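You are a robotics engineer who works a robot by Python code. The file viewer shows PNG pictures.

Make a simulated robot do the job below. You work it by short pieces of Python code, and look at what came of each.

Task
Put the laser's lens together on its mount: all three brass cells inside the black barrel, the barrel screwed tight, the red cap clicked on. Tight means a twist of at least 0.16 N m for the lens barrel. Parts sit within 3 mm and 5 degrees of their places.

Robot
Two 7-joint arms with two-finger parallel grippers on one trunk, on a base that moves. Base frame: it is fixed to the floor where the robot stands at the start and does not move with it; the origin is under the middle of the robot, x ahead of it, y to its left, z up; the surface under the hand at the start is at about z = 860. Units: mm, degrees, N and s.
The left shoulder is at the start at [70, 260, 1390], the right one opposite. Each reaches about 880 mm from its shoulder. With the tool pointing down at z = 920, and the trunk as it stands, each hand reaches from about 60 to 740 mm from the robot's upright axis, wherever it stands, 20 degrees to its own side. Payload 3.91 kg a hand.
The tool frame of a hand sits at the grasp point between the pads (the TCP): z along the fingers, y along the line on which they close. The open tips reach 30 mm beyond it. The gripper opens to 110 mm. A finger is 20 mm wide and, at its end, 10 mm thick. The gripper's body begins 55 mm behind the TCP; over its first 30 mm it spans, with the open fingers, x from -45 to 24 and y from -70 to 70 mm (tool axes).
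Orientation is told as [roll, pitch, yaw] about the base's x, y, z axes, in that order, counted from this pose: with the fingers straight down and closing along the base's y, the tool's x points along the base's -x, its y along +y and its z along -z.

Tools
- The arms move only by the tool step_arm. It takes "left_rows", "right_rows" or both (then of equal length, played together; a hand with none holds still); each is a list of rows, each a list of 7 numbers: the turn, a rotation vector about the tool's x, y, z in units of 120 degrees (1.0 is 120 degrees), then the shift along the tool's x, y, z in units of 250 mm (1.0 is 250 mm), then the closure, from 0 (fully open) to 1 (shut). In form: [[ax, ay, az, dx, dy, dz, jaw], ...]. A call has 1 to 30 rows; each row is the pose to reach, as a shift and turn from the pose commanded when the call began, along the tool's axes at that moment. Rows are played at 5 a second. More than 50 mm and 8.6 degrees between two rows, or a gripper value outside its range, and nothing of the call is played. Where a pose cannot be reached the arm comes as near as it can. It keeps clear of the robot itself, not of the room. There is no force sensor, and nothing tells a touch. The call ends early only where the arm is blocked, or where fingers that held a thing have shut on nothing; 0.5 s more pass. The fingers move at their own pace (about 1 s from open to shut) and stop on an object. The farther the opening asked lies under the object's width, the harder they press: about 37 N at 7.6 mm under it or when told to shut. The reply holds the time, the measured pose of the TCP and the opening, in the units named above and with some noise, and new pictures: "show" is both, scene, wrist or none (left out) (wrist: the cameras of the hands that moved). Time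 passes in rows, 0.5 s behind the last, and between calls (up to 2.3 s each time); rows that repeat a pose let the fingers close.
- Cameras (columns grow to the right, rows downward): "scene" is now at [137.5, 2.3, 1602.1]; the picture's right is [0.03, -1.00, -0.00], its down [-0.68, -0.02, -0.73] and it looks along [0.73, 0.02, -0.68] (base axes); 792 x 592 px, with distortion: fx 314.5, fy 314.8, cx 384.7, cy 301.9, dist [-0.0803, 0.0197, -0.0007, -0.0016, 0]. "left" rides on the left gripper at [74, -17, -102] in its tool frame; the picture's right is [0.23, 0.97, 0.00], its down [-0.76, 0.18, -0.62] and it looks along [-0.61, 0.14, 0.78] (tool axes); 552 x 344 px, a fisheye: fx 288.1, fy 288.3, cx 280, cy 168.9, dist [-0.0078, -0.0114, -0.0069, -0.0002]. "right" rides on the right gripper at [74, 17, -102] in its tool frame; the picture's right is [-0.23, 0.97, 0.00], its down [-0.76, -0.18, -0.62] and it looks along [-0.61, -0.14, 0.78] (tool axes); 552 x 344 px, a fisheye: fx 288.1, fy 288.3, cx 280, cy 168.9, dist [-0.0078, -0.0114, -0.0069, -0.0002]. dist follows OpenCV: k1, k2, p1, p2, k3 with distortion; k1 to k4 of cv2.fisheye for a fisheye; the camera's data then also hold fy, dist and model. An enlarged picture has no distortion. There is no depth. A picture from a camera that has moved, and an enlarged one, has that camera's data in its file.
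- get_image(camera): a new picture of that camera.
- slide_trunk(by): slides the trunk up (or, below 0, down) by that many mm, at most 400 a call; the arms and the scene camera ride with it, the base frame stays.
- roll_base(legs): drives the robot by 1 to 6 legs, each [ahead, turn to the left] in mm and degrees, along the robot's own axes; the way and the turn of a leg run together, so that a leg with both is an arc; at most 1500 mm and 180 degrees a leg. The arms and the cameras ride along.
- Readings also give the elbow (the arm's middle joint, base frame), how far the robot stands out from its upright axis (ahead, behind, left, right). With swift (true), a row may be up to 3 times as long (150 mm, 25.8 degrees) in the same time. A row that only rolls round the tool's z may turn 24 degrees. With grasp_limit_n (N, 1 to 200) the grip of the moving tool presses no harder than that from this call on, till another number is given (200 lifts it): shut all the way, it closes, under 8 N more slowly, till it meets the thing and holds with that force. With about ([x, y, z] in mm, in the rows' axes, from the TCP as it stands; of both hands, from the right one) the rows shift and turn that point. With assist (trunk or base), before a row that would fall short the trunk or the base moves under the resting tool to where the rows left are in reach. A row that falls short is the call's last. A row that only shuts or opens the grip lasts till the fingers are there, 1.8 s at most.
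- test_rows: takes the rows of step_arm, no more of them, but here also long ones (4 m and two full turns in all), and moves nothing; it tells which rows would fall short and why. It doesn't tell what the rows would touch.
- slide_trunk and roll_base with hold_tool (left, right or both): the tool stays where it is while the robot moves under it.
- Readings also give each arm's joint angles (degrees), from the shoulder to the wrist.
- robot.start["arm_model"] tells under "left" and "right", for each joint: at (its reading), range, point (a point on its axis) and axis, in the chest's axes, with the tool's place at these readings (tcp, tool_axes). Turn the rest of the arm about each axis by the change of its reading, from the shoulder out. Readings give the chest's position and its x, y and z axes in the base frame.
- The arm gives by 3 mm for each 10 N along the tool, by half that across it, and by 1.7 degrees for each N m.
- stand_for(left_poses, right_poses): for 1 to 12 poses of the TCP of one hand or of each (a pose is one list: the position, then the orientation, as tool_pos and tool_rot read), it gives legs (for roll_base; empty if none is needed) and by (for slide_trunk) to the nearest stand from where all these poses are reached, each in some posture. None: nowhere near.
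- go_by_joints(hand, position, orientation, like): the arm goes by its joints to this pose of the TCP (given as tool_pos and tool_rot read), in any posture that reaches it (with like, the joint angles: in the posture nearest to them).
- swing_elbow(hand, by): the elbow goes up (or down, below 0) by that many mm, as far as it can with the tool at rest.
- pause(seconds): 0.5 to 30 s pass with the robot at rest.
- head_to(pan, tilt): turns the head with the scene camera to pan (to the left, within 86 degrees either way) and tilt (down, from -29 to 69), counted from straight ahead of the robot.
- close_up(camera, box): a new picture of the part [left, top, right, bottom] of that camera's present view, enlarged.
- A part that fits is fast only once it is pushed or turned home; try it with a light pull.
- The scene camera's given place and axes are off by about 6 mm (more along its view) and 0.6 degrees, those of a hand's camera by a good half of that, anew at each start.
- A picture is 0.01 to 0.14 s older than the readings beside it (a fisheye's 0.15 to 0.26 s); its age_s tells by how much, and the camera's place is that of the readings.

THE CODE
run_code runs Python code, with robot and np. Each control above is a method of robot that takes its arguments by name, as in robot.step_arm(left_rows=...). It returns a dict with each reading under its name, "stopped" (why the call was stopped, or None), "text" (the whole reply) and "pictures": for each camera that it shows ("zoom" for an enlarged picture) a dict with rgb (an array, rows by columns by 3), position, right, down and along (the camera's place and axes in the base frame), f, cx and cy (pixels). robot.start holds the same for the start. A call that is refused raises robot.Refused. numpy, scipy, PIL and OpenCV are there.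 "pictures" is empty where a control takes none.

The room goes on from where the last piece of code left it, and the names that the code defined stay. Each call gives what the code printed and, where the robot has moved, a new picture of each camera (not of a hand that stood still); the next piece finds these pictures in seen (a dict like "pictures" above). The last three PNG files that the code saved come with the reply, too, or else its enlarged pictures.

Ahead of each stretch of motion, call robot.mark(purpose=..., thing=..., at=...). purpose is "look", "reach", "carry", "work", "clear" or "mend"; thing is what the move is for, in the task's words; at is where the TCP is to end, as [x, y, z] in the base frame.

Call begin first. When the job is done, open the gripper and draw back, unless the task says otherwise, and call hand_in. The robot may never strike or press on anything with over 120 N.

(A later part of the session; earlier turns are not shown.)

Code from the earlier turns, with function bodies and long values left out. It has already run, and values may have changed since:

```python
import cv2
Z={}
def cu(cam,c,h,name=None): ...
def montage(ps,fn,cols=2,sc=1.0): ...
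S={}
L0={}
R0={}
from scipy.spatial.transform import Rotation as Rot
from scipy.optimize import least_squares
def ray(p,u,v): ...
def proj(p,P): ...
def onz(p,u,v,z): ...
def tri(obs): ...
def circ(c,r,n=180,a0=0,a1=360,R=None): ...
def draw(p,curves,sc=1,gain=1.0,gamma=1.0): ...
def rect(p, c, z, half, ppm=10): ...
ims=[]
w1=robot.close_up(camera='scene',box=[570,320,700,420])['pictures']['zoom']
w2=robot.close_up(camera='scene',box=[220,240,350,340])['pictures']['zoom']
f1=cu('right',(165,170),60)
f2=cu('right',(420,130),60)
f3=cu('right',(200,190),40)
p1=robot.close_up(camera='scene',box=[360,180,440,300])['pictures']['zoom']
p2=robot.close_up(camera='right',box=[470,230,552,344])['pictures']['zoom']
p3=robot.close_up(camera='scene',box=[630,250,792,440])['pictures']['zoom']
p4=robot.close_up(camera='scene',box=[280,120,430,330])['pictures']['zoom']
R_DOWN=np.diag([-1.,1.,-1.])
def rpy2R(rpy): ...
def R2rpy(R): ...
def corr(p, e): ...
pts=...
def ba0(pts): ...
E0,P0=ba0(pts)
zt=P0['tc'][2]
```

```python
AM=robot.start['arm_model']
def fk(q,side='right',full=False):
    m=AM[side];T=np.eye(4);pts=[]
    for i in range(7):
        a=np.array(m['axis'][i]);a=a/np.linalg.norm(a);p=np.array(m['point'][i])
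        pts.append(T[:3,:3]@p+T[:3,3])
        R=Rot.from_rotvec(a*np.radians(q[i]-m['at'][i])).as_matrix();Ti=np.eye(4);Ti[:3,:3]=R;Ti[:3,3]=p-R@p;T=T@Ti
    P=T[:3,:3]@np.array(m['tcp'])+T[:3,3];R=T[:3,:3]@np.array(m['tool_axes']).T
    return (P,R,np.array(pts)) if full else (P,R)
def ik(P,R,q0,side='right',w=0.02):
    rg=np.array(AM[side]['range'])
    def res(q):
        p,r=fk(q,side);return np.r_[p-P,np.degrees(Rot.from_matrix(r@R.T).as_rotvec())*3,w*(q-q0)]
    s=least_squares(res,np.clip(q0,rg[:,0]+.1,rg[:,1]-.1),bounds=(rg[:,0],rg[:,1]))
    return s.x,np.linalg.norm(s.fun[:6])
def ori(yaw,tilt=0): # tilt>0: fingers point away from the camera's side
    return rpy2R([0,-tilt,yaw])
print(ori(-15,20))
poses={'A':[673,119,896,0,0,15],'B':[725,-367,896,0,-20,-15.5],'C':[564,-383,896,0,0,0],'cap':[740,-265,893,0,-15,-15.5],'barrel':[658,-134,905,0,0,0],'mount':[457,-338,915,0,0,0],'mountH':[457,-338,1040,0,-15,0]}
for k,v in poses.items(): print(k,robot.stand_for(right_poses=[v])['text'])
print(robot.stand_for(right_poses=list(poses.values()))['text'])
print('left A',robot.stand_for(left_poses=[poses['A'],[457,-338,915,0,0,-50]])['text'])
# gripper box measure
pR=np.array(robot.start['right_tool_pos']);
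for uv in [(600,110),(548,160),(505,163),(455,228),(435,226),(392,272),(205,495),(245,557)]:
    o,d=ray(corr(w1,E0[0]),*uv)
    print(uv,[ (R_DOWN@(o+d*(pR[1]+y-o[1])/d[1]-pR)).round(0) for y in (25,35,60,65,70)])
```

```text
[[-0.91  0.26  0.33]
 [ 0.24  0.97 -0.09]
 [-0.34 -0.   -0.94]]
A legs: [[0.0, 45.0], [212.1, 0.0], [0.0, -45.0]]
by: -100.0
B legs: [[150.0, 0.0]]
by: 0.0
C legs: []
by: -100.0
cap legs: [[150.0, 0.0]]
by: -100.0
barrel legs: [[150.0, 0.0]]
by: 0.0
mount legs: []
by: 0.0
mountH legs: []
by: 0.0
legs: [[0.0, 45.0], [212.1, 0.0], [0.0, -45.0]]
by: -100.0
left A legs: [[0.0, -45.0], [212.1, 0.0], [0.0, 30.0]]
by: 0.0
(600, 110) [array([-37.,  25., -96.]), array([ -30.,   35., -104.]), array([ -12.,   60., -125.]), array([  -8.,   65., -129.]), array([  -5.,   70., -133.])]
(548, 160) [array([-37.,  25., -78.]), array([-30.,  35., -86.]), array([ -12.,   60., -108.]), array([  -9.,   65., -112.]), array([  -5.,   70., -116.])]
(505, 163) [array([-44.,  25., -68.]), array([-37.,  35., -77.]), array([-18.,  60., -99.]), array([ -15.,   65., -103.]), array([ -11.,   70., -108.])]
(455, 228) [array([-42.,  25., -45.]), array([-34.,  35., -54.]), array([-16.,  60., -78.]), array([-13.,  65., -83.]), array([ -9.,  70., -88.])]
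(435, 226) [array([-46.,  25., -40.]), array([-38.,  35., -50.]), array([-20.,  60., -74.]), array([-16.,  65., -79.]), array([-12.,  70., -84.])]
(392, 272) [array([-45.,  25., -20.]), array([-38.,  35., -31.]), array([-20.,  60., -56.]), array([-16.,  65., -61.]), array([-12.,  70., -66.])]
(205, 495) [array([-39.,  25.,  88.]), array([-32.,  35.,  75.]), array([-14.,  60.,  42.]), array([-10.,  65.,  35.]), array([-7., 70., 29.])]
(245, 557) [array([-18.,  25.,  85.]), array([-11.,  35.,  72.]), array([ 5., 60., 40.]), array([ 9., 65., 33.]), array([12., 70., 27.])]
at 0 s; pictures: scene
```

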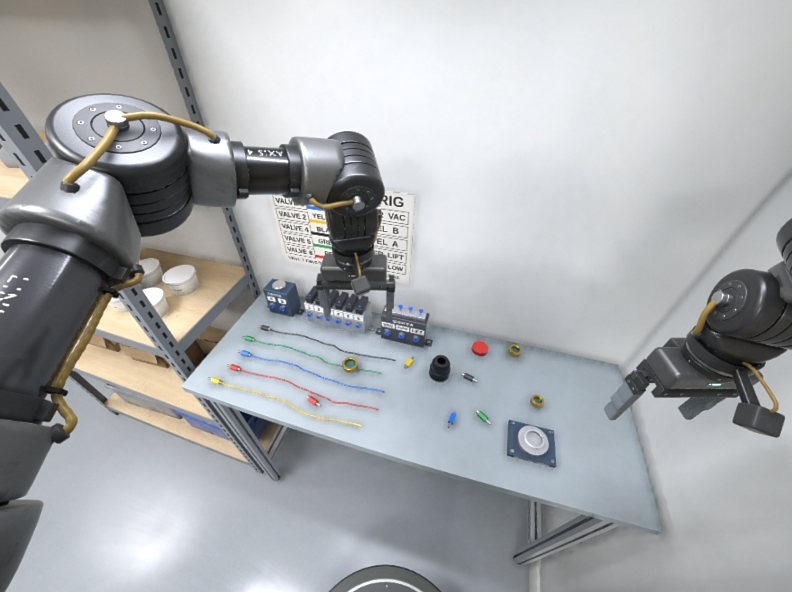

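```python
nW=np.array([np.cos(np.radians(-15.5)),np.sin(np.radians(-15.5)),0]);mW=np.array([nW[1],-nW[0],0])
print(nW,mW)
for p,uv in [(w1,(563,0)),(w1,(303,283)),(p3,(553,0))]:
    o,d=ray(corr(p,E0[0]),*uv);P=o+d*(853-o@nW)/(d@nW);print(P,P@mW)
q1=robot.close_up(camera='scene',box=[440,440,680,592])['pictures']['zoom']
q2=robot.close_up(camera='scene',box=[160,380,460,592])['pictures']['zoom']
montage([q1,q2],'m1.png')
print(np.array(robot.start['right_elbow'])@mW)
```

```text
[ 0.96 -0.27  0.  ] [-0.27 -0.96  0.  ]
[ 689.89 -704.24 1056.73] 494.2637980589709
[ 689.98 -703.9   831.67] 493.9126125443071
[ 689.51 -705.62 1265.45] 495.68982393250866
410.58377716458364
at 0 s; pictures: m1.png
```

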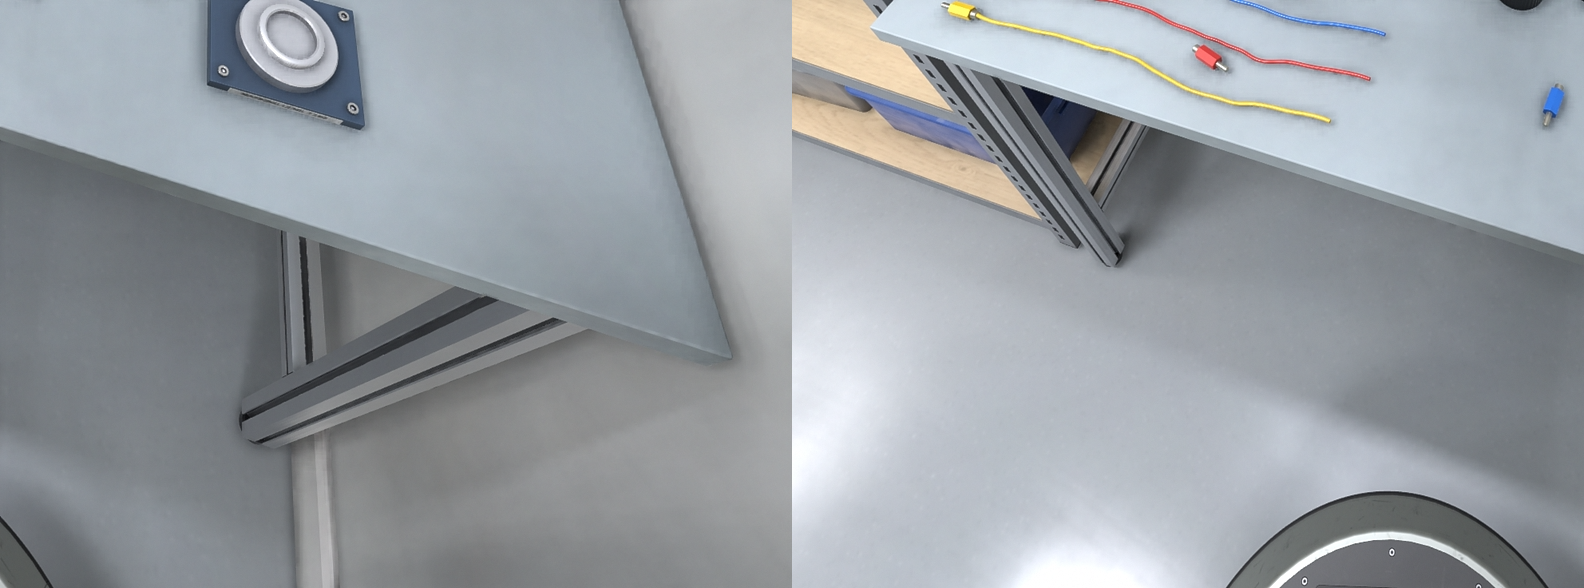

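```python
r=robot.test_rows(right_rows=[[0,0,0,-0.4,0.2,1.0,0]])
print({k:v for k,v in r.items() if k!='pictures'})
def stand(a,t):
    th=np.radians(t)
    return (np.array([a*np.sin(th)/th,a*(1-np.cos(th))/th]) if t else np.array([a,0.])),t
def sim(st,seq,dz=0,verbose=True):
    (xy,h)=st;Rb=Rot.from_euler('z',h,degrees=True).as_matrix();c=np.array([*xy,1390+dz])
    q=np.array(AM['right']['at']);p,R=fk(q);p=Rb@p+c;yaw,tilt=h,0
    for name,P,y,t in seq:
        mx=-1e9;emax=0
        for s in np.linspace(0,1,11)[1:]:
            Pi=p+(np.array(P)-p)*s;Ri=ori(yaw+(y-yaw)*s,tilt+(t-tilt)*s)
            q,e=ik(Rb.T@(Pi-c),Rb.T@Ri,q);el=Rb@fk(q,full=True)[2][3]+c;mx=max(mx,el@mW);emax=max(emax,e)
        p=np.array(P,float);yaw,tilt=y,t
        if verbose: print('%-8s'%name,q.round(0),'err %.1f'%emax,'elbow',el.round(0),'m max %.0f'%mx)
seq=[('A+',[673,119,1000],74.5,0),('A',[673,119,896],74.5,0),('A+',[673,119,990],74.5,0),('M+',[457,-338,980],45,0),('M',[457,-338,915],45,0),('M+',[457,-338,980],45,0),
('B',[725,-367,896],-15.5,18),('M',[450,-338,930],10,18),('C',[564,-383,896],75,0),('M',[457,-338,945],120,0),('bar',[658,-134,905],220,0),('M+',[457,-338,1000],300,0),('M',[457,-338,925],300,0),('M',[457,-338,925],-10,0),('cap',[740,-265,893],-10,12),('M',[452,-338,965],0,12)]
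for st in [stand(80,20),stand(120,18),stand(60,25)]:
    print(st);sim(st,seq)
```

```text
{'stopped': None, 'text': 'right hand would fall short: row 1 (row 1: joint 1, 2 at its end (1 is at the shoulder); short by 69.0 mm and 0.0 degrees; another posture of the arm reaches the last pose; with assist the robot looks for a place from which the rows are in reach)', 'right hand would fall short': 'row 1 (row 1: joint 1, 2 at its end (1 is at the shoulder); short by 69.0 mm and 0.0 degrees; another posture of the arm reaches the last pose; with assist the robot looks for a place from which the rows are in reach)'}
(array([78.39, 13.82]), 20)
A+       [-66. 147.  36. 112. -20.  -0. 108.] err 174.3 elbow [ 589. -280. 1500.] m max 188
A        [-66. 147.  28. 113. -13.  -3. 105.] err 244.5 elbow [ 589. -283. 1497.] m max 116
A+       [-66. 147.  35. 112. -19.  -1. 108.] err 237.6 elbow [ 589. -280. 1500.] m max 116
M+       [-62. 120.  -8. 132. -19. -27. 105.] err 150.3 elbow [ 512. -457. 1449.] m max 303
M        [-66. 103.   0. 125. -20. -24.  89.] err 34.0 elbow [ 442. -523. 1396.] m max 386
M+       [-61. 114.  -3. 132. -27. -27. 105.] err 29.5 elbow [ 492. -480. 1438.] m max 379
B        [-66. 124.   0.  99.  -8. -10. 158.] err 90.1 elbow [ 532. -433. 1447.] m max 332
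M        [-48.  79.  -9. 130. -20. -46. 102.] err 78.4 elbow [ 323. -568. 1315.] m max 461
C        [  4.  68. -26.  97. -71. -24.  43.] err 0.0 elbow [ 387. -518. 1238.] m max 456
M        [ -6.  77. -29. 127. -68. -31.  24.] err 0.0 elbow [ 374. -545. 1291.] m max 425
bar      [ 51.  41. -67.  82. -82. -28. -76.] err 0.0 elbow [ 541. -333. 1208.] m max 406
M+       [  36.   87.  -70.  135.  -67.  -25. -147.] err 0.0 elbow [ 397. -547. 1356.] m max 421
M        [  29.   81.  -75.  124.  -54.  -31. -159.] err 0.0 elbow [ 406. -536. 1316.] m max 420
M        [ 25.  81. -70. 124. -55. -31. 151.] err 0.0 elbow [ 403. -537. 1313.] m max 410
cap      [ 48.  52. -67.  73. -62. -28. 129.] err 0.0 elbow [ 516. -402. 1230.] m max 399
M        [ 24.  88. -76. 135. -39. -44. 137.] err 0.0 elbow [ 384. -553. 1355.] m max 430
(array([118.04,  18.7 ]), 18)
A+       [-66. 147.  37. 116. -20.  -2. 108.] err 179.4 elbow [ 618. -292. 1501.] m max 189
A        [-66. 147.  29. 117. -13.  -4. 105.] err 249.2 elbow [ 618. -296. 1498.] m max 120
A+       [-66. 147.  36. 116. -19.  -2. 108.] err 242.3 elbow [ 618. -293. 1501.] m max 120
M+       [-65. 117.  -6. 136. -20. -33. 102.] err 155.8 elbow [ 528. -477. 1435.] m max 318
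M        [-66.  98.   0. 128. -21. -28.  83.] err 35.3 elbow [ 436. -546. 1382.] m max 410
M+       [-64. 113.  -1. 136. -27. -33. 103.] err 31.2 elbow [ 510. -495. 1426.] m max 403
B        [-66. 123.   0. 103.  -7. -12. 157.] err 84.6 elbow [ 555. -445. 1446.] m max 342
M        [-55.  75.  -6. 133. -15. -49.  94.] err 74.2 elbow [ 318. -574. 1308.] m max 468
C        [ -1.  69. -24. 103. -70. -26.  46.] err 0.0 elbow [ 397. -530. 1240.] m max 461
M        [-11.  77. -27. 131. -68. -34.  24.] err 0.0 elbow [ 386. -552. 1288.] m max 429
bar      [ 51.  41. -70.  90. -82. -29. -70.] err 0.0 elbow [ 565. -346. 1205.] m max 409
M+       [  36.   87.  -73.  140.  -66.  -29. -146.] err 0.0 elbow [ 416. -554. 1355.] m max 422
M        [  28.   81.  -78.  128.  -51.  -35. -159.] err 0.0 elbow [ 424. -543. 1315.] m max 421
M        [ 26.  81. -76. 128. -52. -35. 151.] err 0.0 elbow [ 422. -544. 1314.] m max 411
cap      [ 48.  54. -70.  82. -62. -30. 134.] err 0.0 elbow [ 535. -422. 1233.] m max 401
M        [ 23.  89. -81. 138. -32. -49. 132.] err 0.0 elbow [ 400. -560. 1355.] m max 432
(array([58.11, 12.88]), 25)
A+       [-66. 147.  33. 109. -20.   1. 110.] err 146.0 elbow [ 592. -237. 1499.] m max 156
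A        [-66. 147.  24. 111. -12.  -2. 108.] err 218.8 elbow [ 593. -240. 1496.] m max 73
A+       [-66. 147.  32. 109. -19.   1. 110.] err 211.6 elbow [ 592. -237. 1499.] m max 73
M+       [-56. 117. -19. 131. -13. -25. 102.] err 123.8 elbow [ 514. -437. 1458.] m max 284
M        [-66.  99.   0. 123. -23. -25.  91.] err 18.2 elbow [ 448. -505. 1385.] m max 367
M+       [-48. 107. -14. 131. -28. -25. 102.] err 13.9 elbow [ 474. -481. 1438.] m max 360
B        [-66. 117.   0.  96.  -9. -10. 156.] err 77.0 elbow [ 526. -429. 1431.] m max 340
M        [-65.  91. -10. 129.   4. -43. 103.] err 64.7 elbow [ 401. -532. 1362.] m max 418
C        [-66. 106.   0. 105. -19.  -7.  60.] err 32.2 elbow [ 482. -478. 1404.] m max 387
M        [-65. 105.  -1. 126. -26. -27.  24.] err 27.0 elbow [ 480. -480. 1404.] m max 334
bar      [-66. 147.   3. 110.  -8.  -2. -45.] err 104.6 elbow [ 593. -251. 1491.] m max 314
M+       [ -48.  117.  -23.  134.  -16.  -24. -152.] err 88.6 elbow [ 503. -444. 1476.] m max 294
M        [ -66.  101.    0.  124.  -25.  -25. -161.] err 11.6 elbow [ 459. -497. 1391.] m max 356
M        [-66. 101.   0. 124. -25. -25. 149.] err 11.7 elbow [ 459. -497. 1391.] m max 356
cap      [-66. 131.  -0. 100.  -8.  -6. 165.] err 103.6 elbow [ 568. -353. 1462.] m max 339
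M        [-53. 104. -21. 134.  -7. -42. 132.] err 87.2 elbow [ 462. -494. 1415.] m max 353
at 0 s; pictures: scene
```

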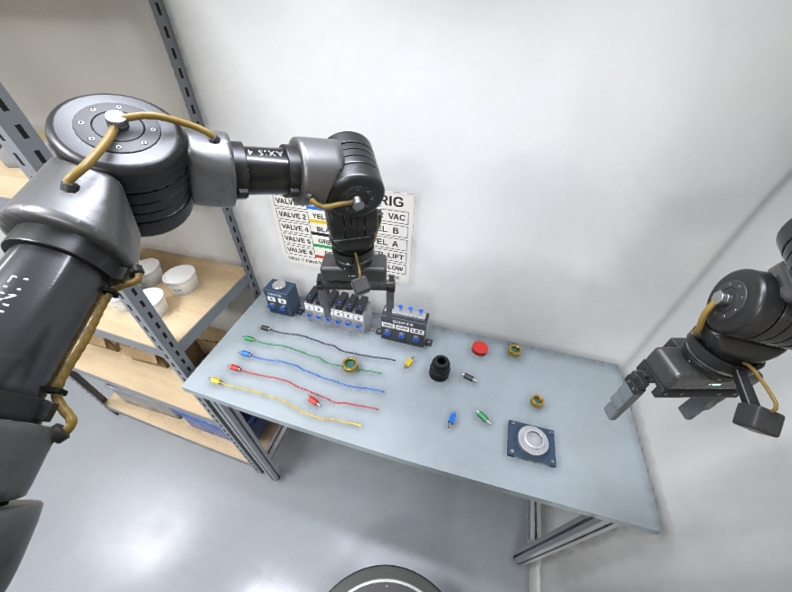

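```python
for uv in [(283,246),(318,265)]:
    P=onz(corr(q2,E0[0]),*uv,0);print('foot',P,P@nW,P@mW)
P=onz(corr(q2,E0[0]),80,29,860);print('table FL',P@nW,P@mW)
rng=np.random.default_rng(0)
def sols(side,st,P,R,dz=0,n=30):
    xy,h=st;Rb=Rot.from_euler('z',h,degrees=True).as_matrix();c=np.array([*xy,1390+dz]);out=[]
    for i in range(n):
        q0=np.array([rng.uniform(-60,160),rng.uniform(-10,85),rng.uniform(-140,20),rng.uniform(50,130),rng.uniform(-80,0),rng.uniform(-60,60),rng.uniform(-170,170)])
        q,e=ik(Rb.T@(np.array(P)-c),Rb.T@R,q0,side,0.01)
        if e<0.5:
            el=Rb@fk(q,side,True)[2][3]+c;out.append(np.r_[q,el@nW,el@mW,el[2]])
    out=np.array(out);return out[np.argsort(out[:,2])] if len(out) else out
def leg(t,a): return np.array([a*np.cos(np.radians(t)),a*np.sin(np.radians(t))])
for side,st in [('right',(leg(28,150),28)),('left',(leg(30,240),-62))]:
    print(side,st)
    for name,P,y,t in [('A',[673,119,896],74,0),('M',[457,-338,915],60,0),('M+',[457,-338,1010],60,0),('B',[725,-367,896],-15.5,18),('MB',[450,-338,930],-15,18),('C',[564,-383,896],60,0)]:
        o=sols(side,st,P,ori(y,t),n=24);print(name,len(o))
        if len(o): print(o[np.linspace(0,len(o)-1,4).astype(int)].round(0))
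```

```text
foot [646.49 616.99   0.  ] 458.0966751500167 -767.3196319767521
foot [615.58 540.49  -0.  ] 448.755082512466 -685.3389723375677
table FL 408.83281240277125 -718.5790211878898
right (array([132.44,  70.42]), 28)
A 16
[[  87.   16. -140.   89.  -39.   -2.  117.  663. -155. 1345.]
 [  58.   26.  -80.   81.  -79.  -27.   93.  654.  -68. 1207.]
 [  54.   26.  -72.   79.  -84.  -32.   91.  644.  -64. 1189.]
 [  22.  -13.   25.   83.  -69. -112.    2.  404. -129. 1055.]]
M 20
[[  74.   99. -147.  124.  -20.  -30.   60.  562.  344. 1377.]
 [  39.   95. -119.  124.  -12.  -30.   62.  588.  323. 1385.]
 [  -3.   94.  -80.  124.   -7.  -30.   62.  603.  309. 1388.]
 [ 170.   86.  106.  124.   -7.  -30.   62.  606.  307. 1388.]]
M+ 18
[[  94.  122. -125.  138.  -69.  -25.   69.  437.  403. 1360.]
 [  68.  115. -118.  137.  -47.  -26.   68.  489.  384. 1426.]
 [  10.  109.  -88.  137.  -14.  -27.   65.  580.  315. 1485.]
 [ 170.   70.  103.  137.   -3.  -27.   64.  608.  285. 1490.]]
B 15
[[  67.   83. -123.   92.  -22.  -18.  139.  638.  266. 1346.]
 [  37.   84.  -88.   92.  -26.  -19.  135.  626.  278. 1335.]
 [   5.   83.  -51.   91.  -31.  -21.  132.  613.  290. 1321.]
 [  15.   10.   57.   89.   52.  -87.  -68.  485.   28. 1040.]]
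MB 17
[[  39.   88. -147.  130.   47.  -46.  104.  598.  311. 1349.]
 [ -10.   89.  -96.  130.   44.  -46.  103.  591.  318. 1352.]
 [ -36.   89.  -69.  130.   43.  -46.  103.  588.  321. 1353.]
 [ -66.   28.   38.  130.  -49.  -46.   98.  266.  377. 1236.]]
C 16
[[  86.   95. -147.  105.  -30.  -13.   61.  588.  322. 1365.]
 [  39.   92. -105.  105.  -25.  -12.   63.  602.  310. 1374.]
 [ -12.   93.  -56.  105.  -22.  -11.   64.  610.  302. 1379.]
 [ 170.   87.  122.  105.  -22.  -11.   64.  610.  302. 1379.]]
left (array([207.85, 120.  ]), -62)
A 22
[[  77.   65. -147.  126.  -28.  -38.  -93.  763. -411. 1327.]
 [  26.   73.  -77.  126.  -54.  -40.  -97.  707. -495. 1269.]
 [   0.   68.  -42.  125.  -68.  -41.  -99.  672. -519. 1232.]
 [ -15.  -11.   40.  126.    4. -108.   90.  313. -316. 1022.]]
M 24
[[  89.  -15. -147.   70.  -35.   15.  -54.  568.   41. 1355.]
 [  72.   -5. -104.   59.  -70.   -9.  -83.  604.   -2. 1265.]
 [  60.   -4.  -74.   52.  -84.  -35.  -98.  589.  -22. 1208.]
 [  26.  -15.  -17.   71.  -28. -102.  172.  454.  -90. 1078.]]
M+ 9
[[ 104.  -15. -147.   83.  -30.   20.  -46.  567.   38. 1451.]
 [  87.   -3. -110.   75.  -70.    2.  -69.  628.    6. 1357.]
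 [  77.   -1.  -92.   70.  -84.  -11.  -77.  629.   -5. 1306.]
 [  77.   -1.  -92.   70.  -84.  -11.  -77.  629.   -5. 1306.]]
B 23
[[  78.   -1. -147.   41.  -44.   12. -163.  639.  -18. 1289.]
 [  76.    1. -136.   37.  -50.    6. -172.  641.  -25. 1277.]
 [  40.    3.  -23.   51.   -3.  -80.   67.  591. -111. 1118.]
 [  56.  -18.   38.   27.   61.  -30.  -22.  548.   -1. 1204.]]
MB 24
[[  88.  -23. -143.   69.  -54.    4. -125.  519.   60. 1351.]
 [  68.  -11.  -98.   58.  -84.  -32. -151.  561.   17. 1251.]
 [  31.   -7.  -53.   76.   11. -103.   86.  497. -101. 1080.]
 [  30.  -12.  -33.   71.  -49. -104.  129.  479.  -84. 1087.]]
C 23
[[  80.  -10. -147.   44.  -39.   27.  -75.  591.   19. 1300.]
 [  80.  -10. -147.   44.  -39.   27.  -75.  591.   19. 1300.]
 [  64.   -9.  -64.   12.  -67.  -32. -140.  574.    7. 1243.]
 [  38.  -10.  -13.   50.  -16.  -90.  154.  525.  -64. 1118.]]
at 0 s; pictures: none, as the robot has not moved
```

```python
seq=[('A+',[673,119,980],74.5,0),('A',[673,119,896],74.5,0),('A+',[673,119,980],74.5,0),('M+',[457,-338,980],45,0),('M',[457,-338,915],45,0),('M+',[457,-338,980],45,0),
('B',[725,-367,896],0,18),('M',[450,-338,930],10,18),('C',[564,-383,896],75,0),('M',[457,-338,945],120,0),('bar',[658,-134,905],220,0),('M+',[457,-338,1000],300,0),('M',[457,-338,925],300,0),('M',[457,-338,925],-20,0),('cap',[740,-265,893],5,12),('M',[452,-338,965],0,12)]
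for st,dz in [((np.zeros(2),30),-280),((np.zeros(2),35),-250),((np.zeros(2),35),-320),((np.zeros(2),40),-280),(stand(50,35),-300)]:
    print(st,dz);sim(st,seq,dz)
```

```text
(array([0., 0.]), 30) -280
A+       [-66. 147.  71.  86. -71.  18. 101.] err 52.7 elbow [ 548. -193. 1237.] m max 154
A        [-66. 147.  56.  92. -53.  16. 107.] err 59.5 elbow [ 551. -195. 1229.] m max 41
A+       [-66. 147.  71.  86. -71.  18. 101.] err 58.1 elbow [ 548. -193. 1237.] m max 41
M+       [ 35. 118. -24. 140. -81.  25. 113.] err 25.1 elbow [ 300. -521. 1260.] m max 422
M        [ 37. 112. -38. 141. -77.  12. 114.] err 0.0 elbow [ 321. -528. 1225.] m max 423
M+       [ 35. 118. -24. 140. -81.  25. 113.] err 0.0 elbow [ 299. -521. 1262.] m max 423
B        [-24. 107.   8.  91. -59.   4. 131.] err 0.0 elbow [ 435. -464. 1205.] m max 419
M        [ -0. 146. -64. 144.  -0.  -3. 131.] err 15.6 elbow [ 319. -384. 1410.] m max 419
C        [-24. 143. -47. 116.  -5.  21.  77.] err 1.9 elbow [ 433. -334. 1364.] m max 281
M        [ -2. 147. -46. 139. -21.  13.  33.] err 0.0 elbow [ 332. -368. 1414.] m max 266
bar      [-42. 147.   7. 104. -32.  27. -44.] err 0.0 elbow [ 498. -247. 1325.] m max 248
M+       [  12.  146.  -37.  138.  -39.   25. -146.] err 0.0 elbow [ 269. -408. 1411.] m max 321
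M        [   6.  135.  -40.  140.  -38.   10. -145.] err 0.0 elbow [ 327. -436. 1365.] m max 333
M        [ -9. 147. -49. 139. -14.   9. 172.] err 1.3 elbow [ 360. -353. 1408.] m max 327
cap      [-41. 141. -14.  94. -16.  22. 158.] err 1.4 elbow [ 497. -293. 1310.] m max 257
M        [ 10. 147. -49. 144. -24.   6. 151.] err 7.3 elbow [ 273. -403. 1413.] m max 316
(array([0., 0.]), 35) -250
A+       [-66. 147.  65.  84. -74.  20. 101.] err 25.0 elbow [ 564. -145. 1264.] m max 113
A        [-66. 147.  49.  90. -52.  17. 109.] err 35.7 elbow [ 567. -148. 1256.] m max -9
A+       [-66. 147.  65.  84. -74.  20. 101.] err 33.8 elbow [ 564. -145. 1264.] m max -9
M+       [ 44. 124. -44. 141. -73.  18. 110.] err 0.0 elbow [ 294. -507. 1297.] m max 410
M        [ 45. 119. -58. 141. -69.   5. 109.] err 0.0 elbow [ 322. -513. 1263.] m max 410
M+       [ 43. 125. -45. 141. -73.  18. 110.] err 0.0 elbow [ 294. -507. 1298.] m max 410
B        [ 38.  94. -41.  91. -72.  -7. 123.] err 0.0 elbow [ 436. -475. 1159.] m max 407
M        [  7. 140. -77. 144.  -0.  -8. 124.] err 15.2 elbow [ 335. -406. 1411.] m max 422
C        [-18. 135. -53. 117. -10.  16.  72.] err 1.6 elbow [ 447. -354. 1372.] m max 294
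M        [ -8. 147. -62. 140.  -8.   7.  28.] err 0.0 elbow [ 384. -329. 1437.] m max 220
bar      [-41. 147.  -7. 108. -20.  22. -41.] err 0.0 elbow [ 516. -212. 1356.] m max 197
M+       [  13.  147.  -52.  140.  -32.   18. -150.] err 0.0 elbow [ 295. -387. 1441.] m max 294
M        [   9.  135.  -56.  140.  -32.    4. -149.] err 0.0 elbow [ 354. -420. 1387.] m max 310
M        [ -8. 142. -60. 140. -10.   3. 168.] err 0.0 elbow [ 395. -348. 1419.] m max 303
cap      [-41. 139. -25.  96.  -7.  17. 160.] err 0.0 elbow [ 520. -270. 1331.] m max 218
M        [  7. 147. -67. 144. -12.   0. 143.] err 10.3 elbow [ 317. -376. 1441.] m max 278
(array([0., 0.]), 35) -320
A+       [-63. 147.  74.  80. -84.  21.  97.] err 29.1 elbow [ 558. -148. 1212.] m max 117
A        [-66. 147.  62.  85. -70.  20. 103.] err 27.8 elbow [ 565. -145. 1192.] m max -8
A+       [-63. 147.  74.  80. -84.  21.  97.] err 29.1 elbow [ 558. -148. 1212.] m max -6
M+       [ 45. 126. -29. 138. -84.  32. 107.] err 6.3 elbow [ 278. -505. 1240.] m max 412
M        [ 50. 121. -43. 142. -80.  20. 110.] err 0.0 elbow [ 298. -516. 1203.] m max 418
M+       [ 45. 127. -29. 138. -84.  32. 107.] err 0.0 elbow [ 278. -504. 1241.] m max 418
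B        [ 16.  98. -11.  90. -80.  -2. 124.] err 0.0 elbow [ 435. -471. 1124.] m max 409
M        [ 31. 147. -63. 144. -31.   8. 133.] err 15.3 elbow [ 220. -443. 1336.] m max 427
C        [  2. 135. -49. 117. -33.  24.  68.] err 2.0 elbow [ 377. -400. 1322.] m max 355
M        [ 17. 147. -49. 139. -37.  22.  31.] err 0.0 elbow [ 278. -398. 1367.] m max 309
bar      [-32. 147.  -5. 108. -29.  30. -44.] err 0.0 elbow [ 483. -234. 1323.] m max 295
M+       [  27.  147.  -39.  136.  -53.   34. -151.] err 0.0 elbow [ 237. -423. 1354.] m max 344
M        [  26.  137.  -46.  140.  -52.   19. -148.] err 0.0 elbow [ 284. -453. 1315.] m max 360
M        [ 13. 146. -52. 140. -33.  17. 170.] err 0.0 elbow [ 298. -393. 1366.] m max 355
cap      [-28. 136. -19.  97. -25.  23. 153.] err 0.0 elbow [ 484. -311. 1290.] m max 288
M        [ 33. 147. -48. 144. -45.  17. 151.] err 5.2 elbow [ 214. -443. 1337.] m max 370
(array([0., 0.]), 40) -280
A+       [-63. 147.  64.  78. -84.  24.  97.] err 0.6 elbow [ 570. -100. 1249.] m max 75
A        [-66. 147.  52.  84. -67.  22. 105.] err 1.7 elbow [ 577.  -97. 1227.] m max -57
A+       [-63. 147.  64.  78. -84.  24.  97.] err 0.6 elbow [ 570. -100. 1249.] m max -56
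M+       [ 54. 132. -48. 141. -79.  25. 105.] err 0.0 elbow [ 274. -496. 1268.] m max 404
M        [ 58. 127. -63. 142. -75.  12. 106.] err 0.0 elbow [ 297. -506. 1232.] m max 408
M+       [ 53. 132. -48. 141. -79.  25. 105.] err 0.0 elbow [ 274. -495. 1268.] m max 408
B        [ 49. 104. -55.  94. -70.  -1. 124.] err 0.0 elbow [ 431. -465. 1168.] m max 401
M        [ 30. 147. -82. 144. -19.  -1. 124.] err 14.5 elbow [ 259. -425. 1374.] m max 423
C        [ -2. 135. -64. 118. -17.  19.  68.] err 0.9 elbow [ 420. -361. 1358.] m max 303
M        [ 14. 147. -66. 140. -27.  13.  25.] err 0.0 elbow [ 320. -371. 1406.] m max 271
bar      [-32. 144. -16. 112. -21.  24. -43.] err 0.0 elbow [ 508. -210. 1352.] m max 259
M+       [  32.  147.  -53.  139.  -51.   26. -153.] err 0.0 elbow [ 254. -422. 1377.] m max 339
M        [  34.  137.  -62.  141.  -50.   11. -152.] err 0.0 elbow [ 302. -452. 1331.] m max 355
M        [ 16. 143. -67. 140. -30.   9. 166.] err 0.0 elbow [ 331. -391. 1386.] m max 350
cap      [-22. 127. -25.  99. -28.  17. 149.] err 0.0 elbow [ 501. -324. 1302.] m max 280
M        [ 38. 147. -64. 144. -44.  10. 145.] err 10.0 elbow [ 233. -443. 1356.] m max 365
(array([46.95, 14.8 ]), 35) -300
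A+       [-63. 147.  72.  90. -84.  22. 106.] err 12.4 elbow [ 603. -134. 1235.] m max 91
A        [-66. 147.  62.  94. -70.  18. 111.] err 12.0 elbow [ 612. -131. 1212.] m max -34
A+       [-63. 147.  72.  90. -84.  22. 106.] err 12.4 elbow [ 603. -134. 1235.] m max -32
M+       [ 34. 147. -49. 144. -52.  26. 103.] err 6.4 elbow [ 257. -431. 1354.] m max 346
M        [ 10. 147. -66. 144. -22.  10.  98.] err 5.6 elbow [ 352. -370. 1390.] m max 342
M+       [ 34. 147. -49. 144. -52.  26. 103.] err 5.6 elbow [ 257. -431. 1354.] m max 346
B        [ 17. 115. -38. 104. -51.   6. 134.] err 0.0 elbow [ 440. -456. 1232.] m max 349
M        [ 46. 147. -72. 144. -39.  11. 124.] err 31.4 elbow [ 215. -467. 1308.] m max 393
C        [ 12. 134. -57. 123. -35.  17.  65.] err 18.3 elbow [ 394. -415. 1332.] m max 372
M        [ 24. 147. -58. 144. -39.  17.  26.] err 5.0 elbow [ 296. -407. 1374.] m max 313
bar      [-29. 146.  -9. 119. -26.  22. -41.] err 2.6 elbow [ 521. -233. 1349.] m max 277
M+       [  37.  147.  -44.  143.  -58.   30. -152.] err 0.0 elbow [ 244. -438. 1346.] m max 357
M        [  15.  147.  -64.  144.  -29.   12. -156.] err 5.6 elbow [ 330. -384. 1385.] m max 359
M        [ 15. 147. -64. 144. -29.  12. 164.] err 5.6 elbow [ 330. -384. 1385.] m max 282
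cap      [-21. 133. -24. 107. -25.  15. 152.] err 0.0 elbow [ 512. -323. 1313.] m max 273
M        [ 44. 147. -57. 144. -51.  20. 142.] err 25.3 elbow [ 221. -459. 1320.] m max 383
at 0 s; pictures: none, as the robot has not moved
```

```python
import time
_AX={s:np.array(AM[s]['axis'])/np.linalg.norm(AM[s]['axis'],axis=1)[:,None] for s in AM}
_K={s:[np.array([[0,-a[2],a[1]],[a[2],0,-a[0]],[-a[1],a[0],0]]) for a in _AX[s]] for s in AM}
_PT={s:np.array(AM[s]['point']) for s in AM}
def fk(q,side='left',full=False):
    m=AM[side];R=np.eye(3);t=np.zeros(3);pts=[]
    for i in range(7):
        p=_PT[side][i];pts.append(R@p+t);th=np.radians(q[i]-m['at'][i]);K=_K[side][i]
        Ri=np.eye(3)+np.sin(th)*K+(1-np.cos(th))*K@K;t=t+R@(p-Ri@p);R=R@Ri
    P=R@np.array(m['tcp'])+t;Rt=R@np.array(m['tool_axes']).T
    return (P,Rt,np.array(pts)) if full else (P,Rt)
RG=np.array(AM['left']['range'])
def ikm(P,R,q0):
    def res(q):
        p,r=fk(q,'left');mg=np.minimum(q-RG[:,0],RG[:,1]-q)[:6].copy();mg[3]=min(q[3]-35,144-q[3])
        return np.r_[p-P,(r[:,2]-R[:,2])*200,(r[:,1]-R[:,1])*20,np.exp(-mg/10)]
    s=least_squares(res,q0,max_nfev=60);q=s.x;mg=np.minimum(q-RG[:,0],RG[:,1]-q)[:6].copy();mg[3]=min(q[3]-35,144-q[3])
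    return q,np.linalg.norm(s.fun[:6]),mg.min()
PL=[('M',[457,-338,915],-50,0),('M+',[457,-338,1010],-50,0),('B',[725,-367,896],-35,18),('C',[564,-383,896],-50,0),('bar',[658,-134,905],-50,0),('A',[673,119,896],-50,0)]
def evalstand(n0,m0,h,dz,v=False):
    c=nW*n0+mW*m0+[0,0,1390+dz];Rb=Rot.from_euler('z',h,degrees=True).as_matrix();out=[]
    for nm,P,y,t in PL:
        q,e,mg=ikm(Rb.T@(np.array(P)-c),Rb.T@ori(y,t),np.array([85,5,-110,75,-65,10,170.]))
        out.append(mg if e<1 else -e)
        if v:
            el=Rb@fk(q,'left',True)[2][3]+c;print(nm,q.round(0),round(e,1),round(mg),'elbow n,m,z',np.round([el@nW,el@mW,el[2]]))
    return np.round(out)
t0=time.time()
for n0 in (130,190):
  for h in (-60,-75,-90):
    for dz in (0,-120):
        print(n0,h,dz,evalstand(n0,-170,h,dz))
print(time.time()-t0)
```

```text
130 -60 0 [15. 18. -3. -7. 28. 24.]
130 -60 -120 [18. 19. 18. 14. 23.  6.]
130 -75 0 [27. 25. 26. 23. 30. 20.]
130 -75 -120 [24. 24. 25. 24. 20.  3.]
130 -90 0 [ 27.  23.  35.  30.  29. -15.]
130 -90 -120 [23. 20. 23. 23. 13.  6.]
190 -60 0 [13. 14. 13.  5. 27. 16.]
190 -60 -120 [15. 15. 24. 18. 23. -4.]
190 -75 0 [26. 25. 30. 28. 28. 14.]
190 -75 -120 [25. 25. 23. 24. 12. -5.]
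190 -90 0 [27. 24. 32. 29. 21. -5.]
190 -90 -120 [23. 22. 21. 23.  3. -2.]
1.5795979499816895
at 0 s; pictures: none, as the robot has not moved
```

```python
robot.mark(purpose='reach',thing='large brass cell',at=[673,119,897])
r=robot.roll_base(legs=[[0,45],[220,-20],[0,-28]])
print(r['text'])
last=r
xy=np.array([*r['robot x, y, heading'][:2],0]);print(xy@nW,xy@mW,np.array(r['right_elbow'])@mW,np.array(r['left_tool_pos'])@nW)
```

```text
clock: 5.8
left_tool_pos: [754.5, 176.7, 1197.0]
left_tool_rot: [-0.1, 0.0, -2.0]
left_grip_width: 109.9
left_joint angles: [110.1, 3.9, -113.6, 78.0, -72.5, 24.2, 163.7]
left_elbow: [614.0, 369.3, 1508.8]
right_tool_pos: [522.1, -269.6, 1215.4]
right_tool_rot: [0.0, 0.0, -2.0]
right_grip_width: 110.2
right_joint angles: [-25.1, 142.1, 7.9, 137.2, -38.8, 13.5, 159.7]
right_elbow: [382.6, -371.8, 1650.0]
trunk travel left (down, up): [-900.0, 40.0]
robot x, y, heading: [174.5, 127.3, -2.1]
stands out: [626.0, 284.0, 332.0, 569.0]
chest position: [175.4, 127.6, 1390.1]
chest axes: [[0.9994, -0.0353, 0.0003], [0.0353, 0.9994, 0.0], [-0.0003, 0.0, 1.0]]
head pan, tilt: [1.7, 42.9]
134.13406881014262 -169.3032533191135 256.0323998154249 679.838155892878
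at 6 s; pictures: scene, right, left
```

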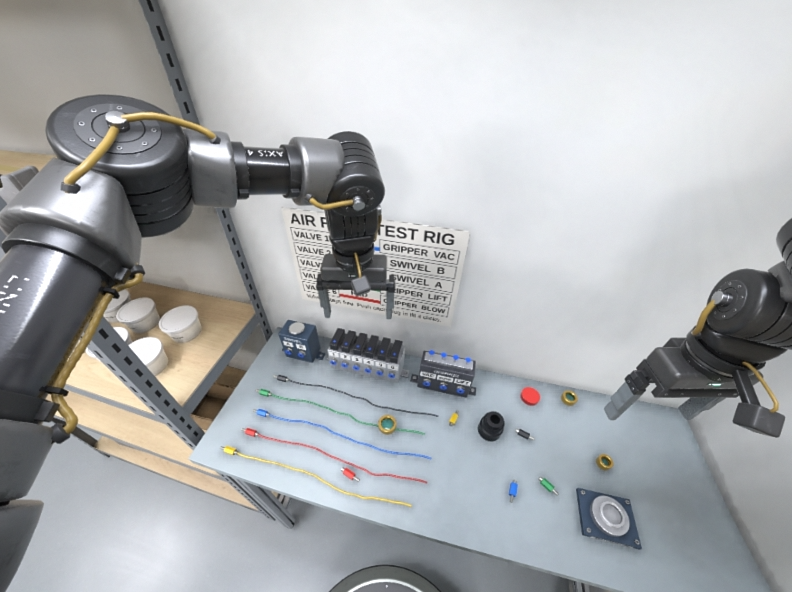

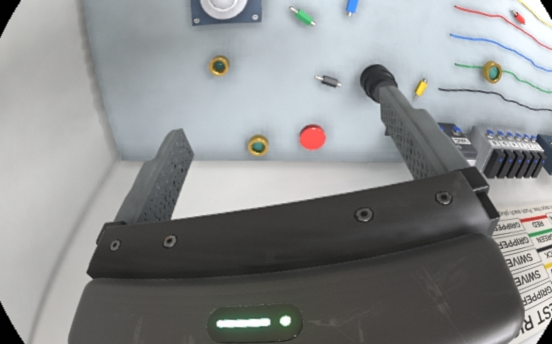

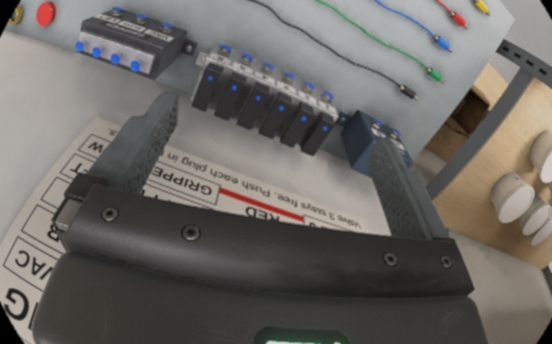

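```python
def zoomat(cam,P,half_mm,base=None):
    base=base or robot.get_image(camera=cam)['pictures'][cam]
    uv=proj(base,P)[0];d=np.linalg.norm(np.array(P)-base['position'])
    h=max(half_mm/d*base['f'],8);H,W=base['rgb'].shape[:2]
    box=[max(uv[0]-h,0),max(uv[1]-h,0),min(uv[0]+h,W),min(uv[1]+h,H)]
    r=robot.close_up(camera=cam,box=[float(b) for b in box]);return r['pictures']['zoom']
S1={k:zoomat('scene',P0[k]-[0,0,8 if k!='barrel' else 28],h,seen['scene']) for k,h in [('A',50),('B',60),('C',65),('cap',55),('barrel',60),('mount',110)]}
R1={k:zoomat('right',P0[k]-[0,0,8],h,seen['right']) for k,h in [('A',45),('B',45),('C',40),('cap',45)]}
def mk(p,P,e):
    q=corr(p,e);return draw(q,[circ(P,0.2,8),circ(P,RAD[k_],60)])
RAD={'A':21.5,'B':18.5,'C':15.5,'cap':24,'barrel':20.2,'mount':23}
ims=[]
for k_ in S1: ims.append(mk(S1[k_],P0[k_],E0[0])[:,100:-100])
montage(ims,'m1.png',3)
ims=[]
for k_ in R1: ims.append(mk(R1[k_],P0[k_],E0[2]))
montage(ims,'m2.png',2)
r=robot.get_image(camera='left');print(r.keys(),r['text'])
Pt=np.array(last['left_tool_pos']);Rt=rpy2R(last['left_tool_rot'])
F=[zoomat('left',Pt+Rt@[0,y,20],22) for y in (-55,55)]
def seg(a,b,n=20): return np.linspace(a,b,n)
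def fing(P,R,y): return np.concatenate([seg([10,y,-10],[10,y,30]),seg([10,y,30],[-10,y,30],10),seg([-10,y,30],[-10,y,-10])])@R.T+P
montage([draw(p,[fing(Pt,Rt,y)],1.5,1.5) for p,y in zip(F,(-55,55))],'m3.png')
for p in F: print(p['position'],p['along'],p['f'])
```

```text
dict_keys(['stopped', 'text', 'taken', 'pictures']) taken
[ 682.5  162.2 1300.5] [ 0.61  0.12 -0.78] 1454.8
[ 682.5  162.2 1300.5] [ 0.61  0.12 -0.78] 1708.6
at 6 s; pictures: m1.png, m2.png, m3.png
```

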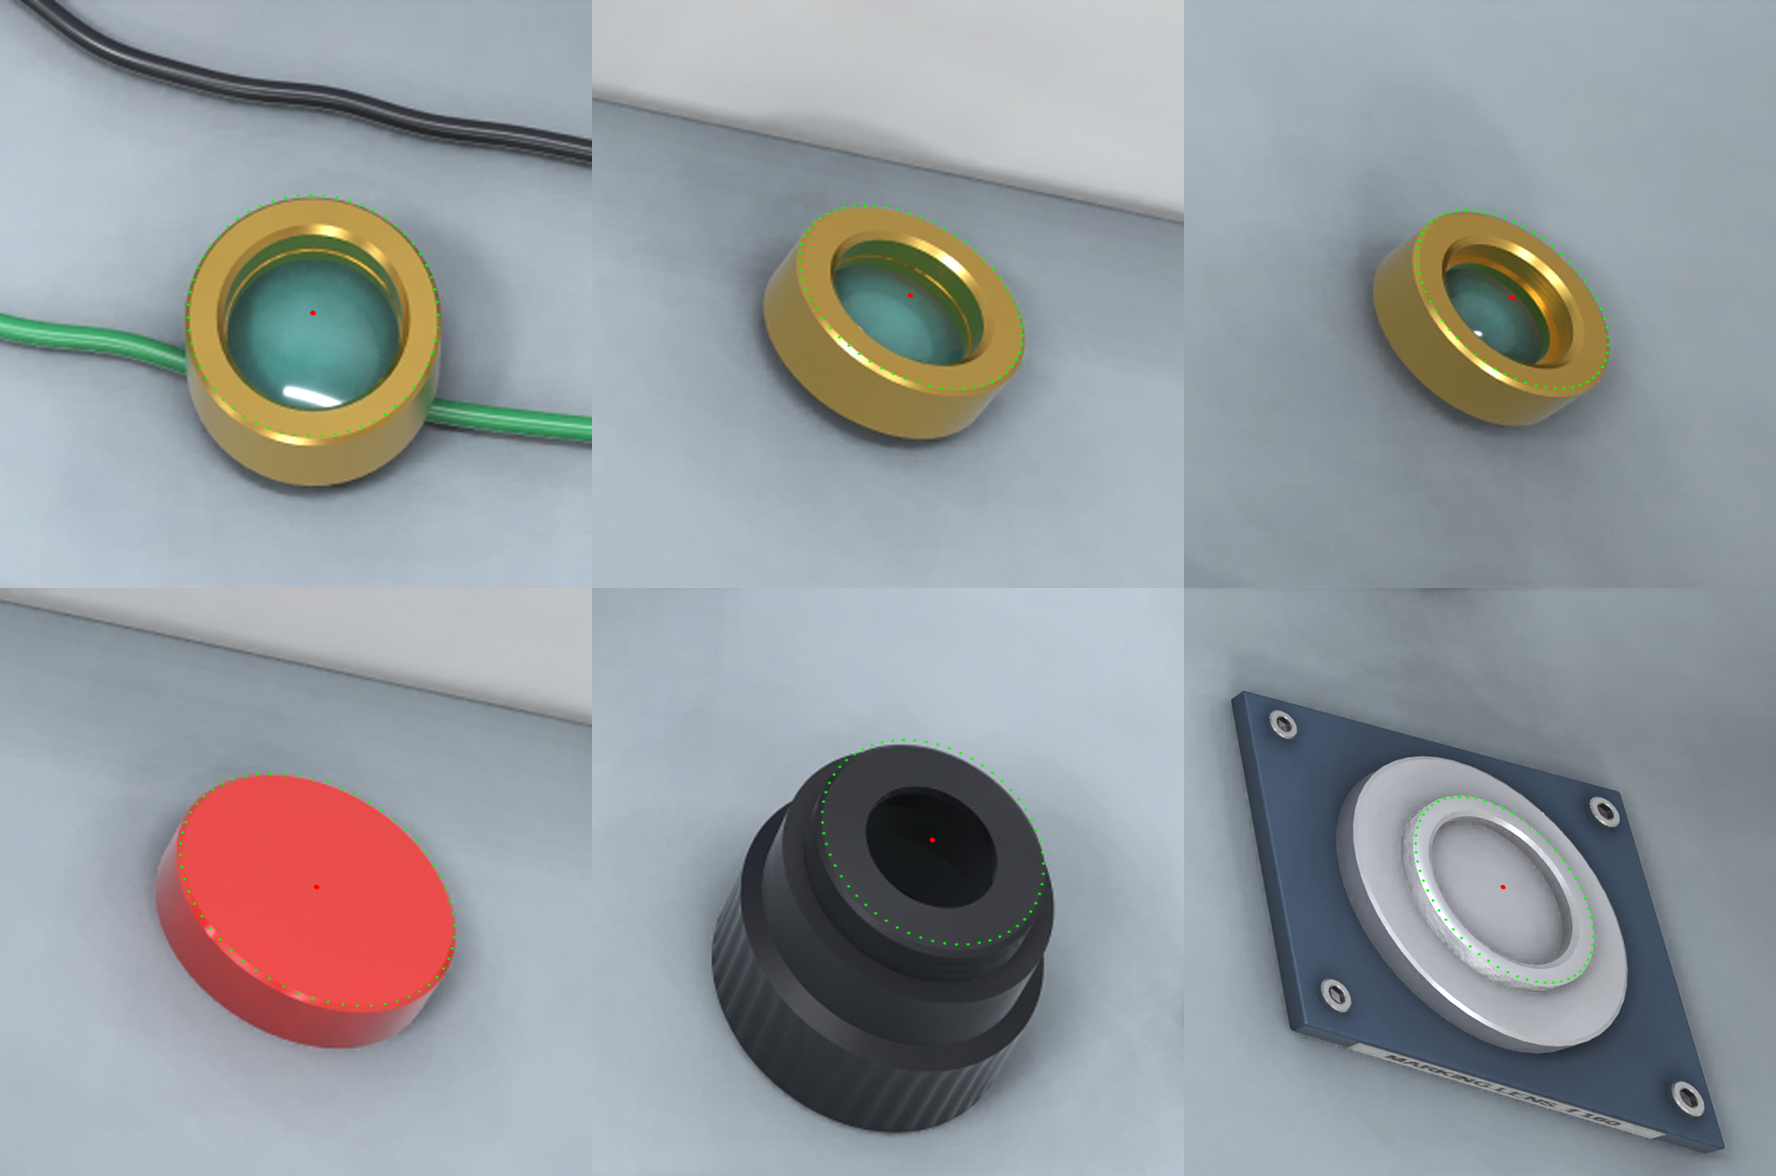

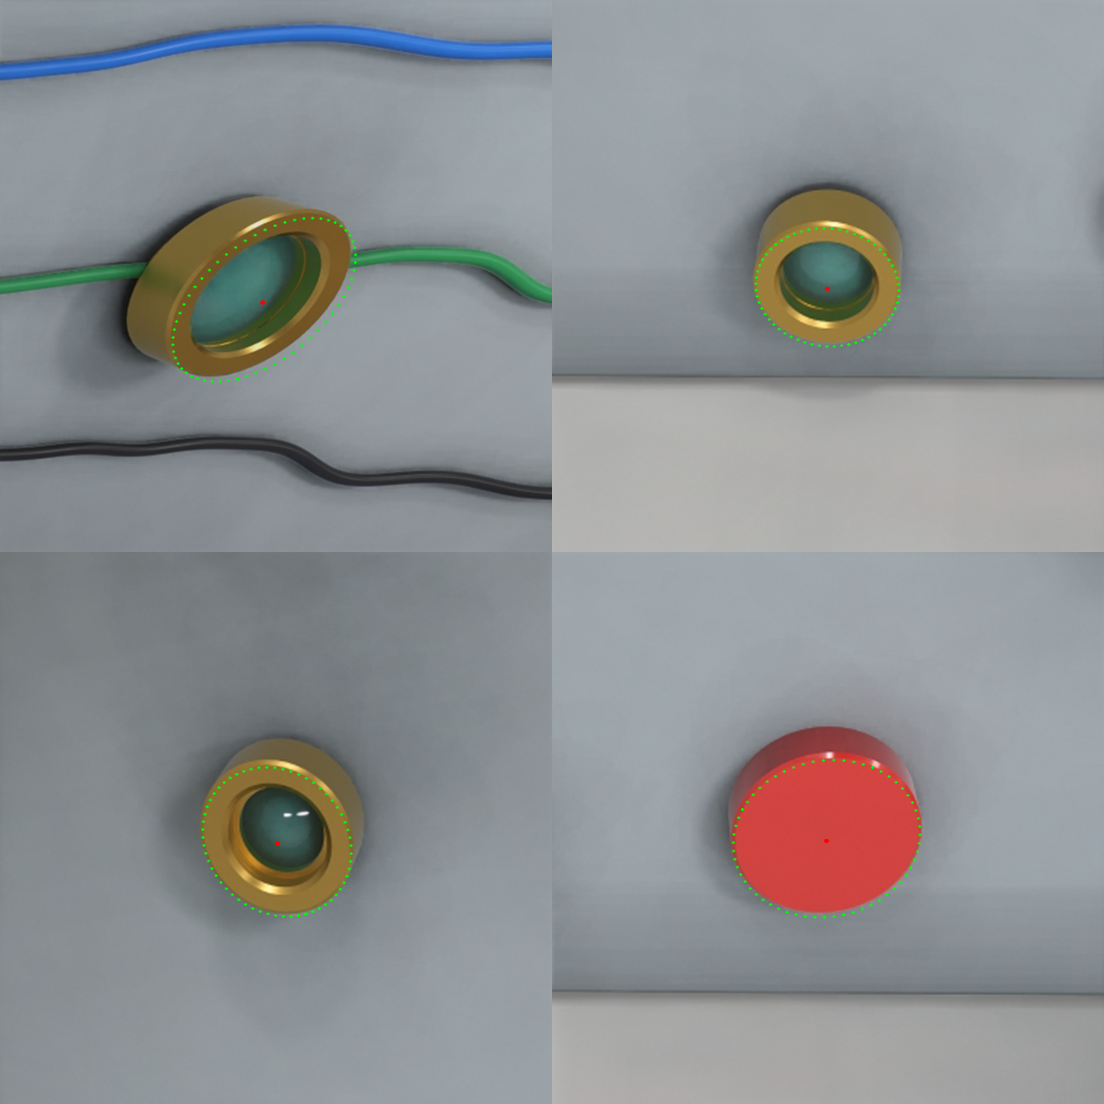

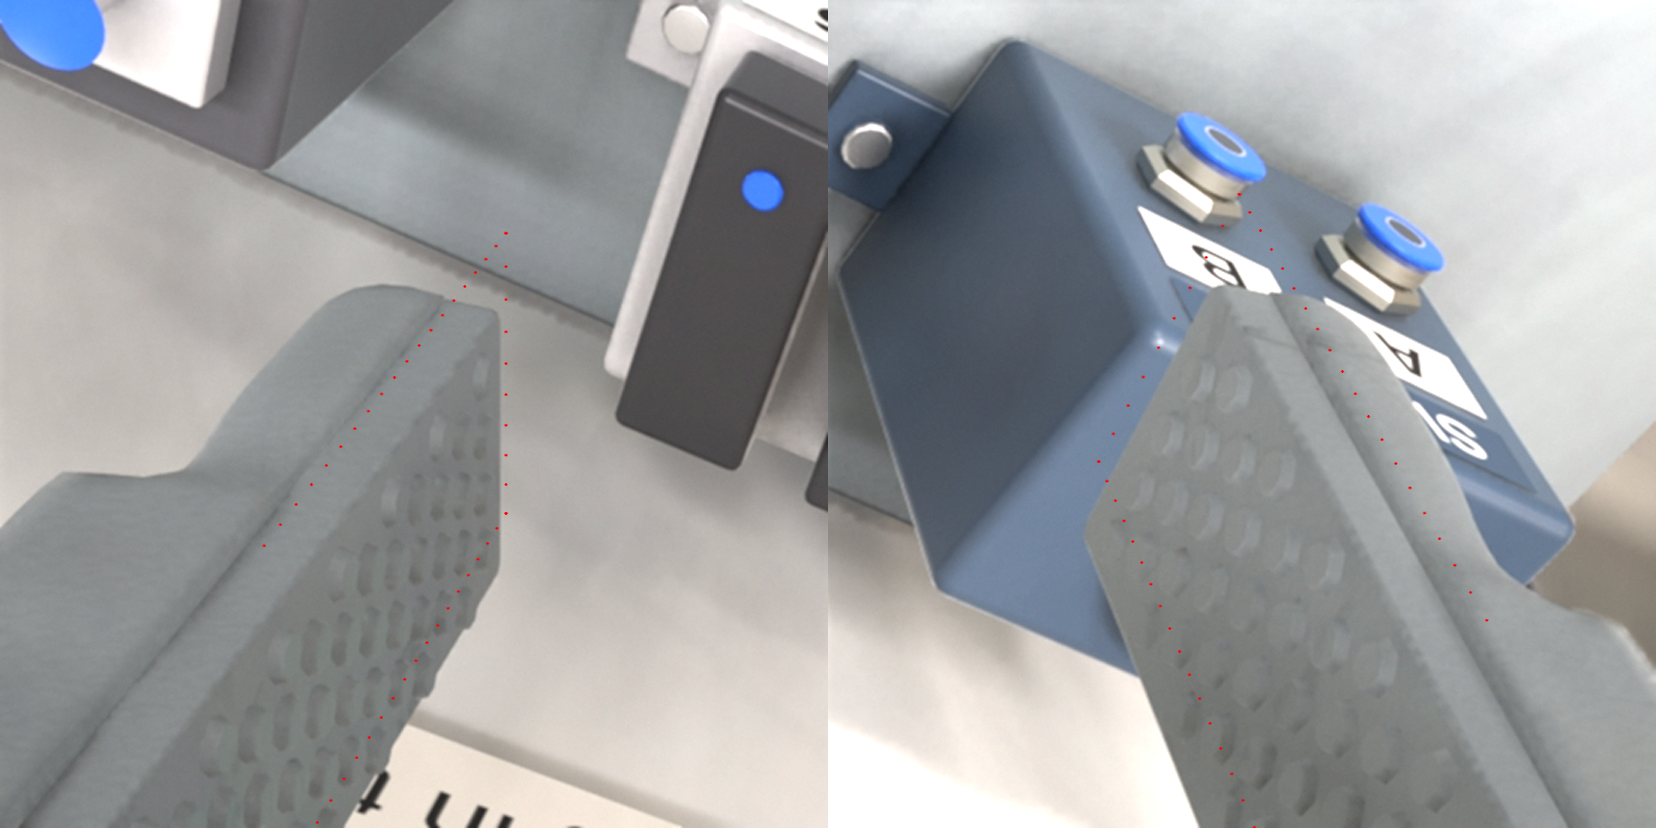

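```python
np.set_printoptions(precision=4,suppress=True,linewidth=170)
for i in range(5):
    p=robot.get_image(camera='left')['pictures']['left'];print(p['position'],p['right'],p['along'])
print(seen['left']['position'],seen['left']['right'],seen['left']['along'])
p=robot.start['pictures']['left'];Rt0=rpy2R(robot.start['left_tool_rot'])
print(Rt0.T@(p['position']-np.array(robot.start['left_tool_pos'])),Rt0.T@np.stack([p['right'],p['down'],p['along']],1))
p=robot.start['pictures']['right'];Rt0=rpy2R(robot.start['right_tool_rot'])
print(Rt0.T@(p['position']-np.array(robot.start['right_tool_pos'])),Rt0.T@np.stack([p['right'],p['down'],p['along']],1))
print(last['pictures']['scene']['position'],seen['scene']['position'])
print([m for m in dir(robot) if not m.startswith('_')])
```

```text
[ 682.5  162.2 1300.5] [-0.1921  0.9814 -0.    ] [ 0.6101  0.1195 -0.7833]
[ 682.5  162.2 1300.5] [-0.1921  0.9814 -0.    ] [ 0.6101  0.1195 -0.7833]
[ 682.5  162.2 1300.5] [-0.1921  0.9814 -0.    ] [ 0.6101  0.1195 -0.7833]
[ 682.5  162.2 1300.5] [-0.1921  0.9814 -0.    ] [ 0.6101  0.1195 -0.7833]
[ 682.5  162.2 1300.5] [-0.1921  0.9814 -0.    ] [ 0.6101  0.1195 -0.7833]
[ 682.5  162.2 1300.5] [-0.1921  0.9814 -0.    ] [ 0.6101  0.1195 -0.7833]
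[  74.949   -17.4305 -102.6693] [[ 0.2286 -0.7598 -0.6086]
 [ 0.9735  0.1786  0.1427]
 [ 0.0004 -0.6251  0.7805]]
[  75.0686   18.031  -100.7   ] [[-0.2295 -0.7596 -0.6085]
 [ 0.9733 -0.1796 -0.1429]
 [-0.0007 -0.625   0.7806]]
[ 312.6  124.8 1602.2] [ 312.6  124.8 1602.2]
['Refused', 'start']
at 6 s; pictures: none, as the robot has not moved
```

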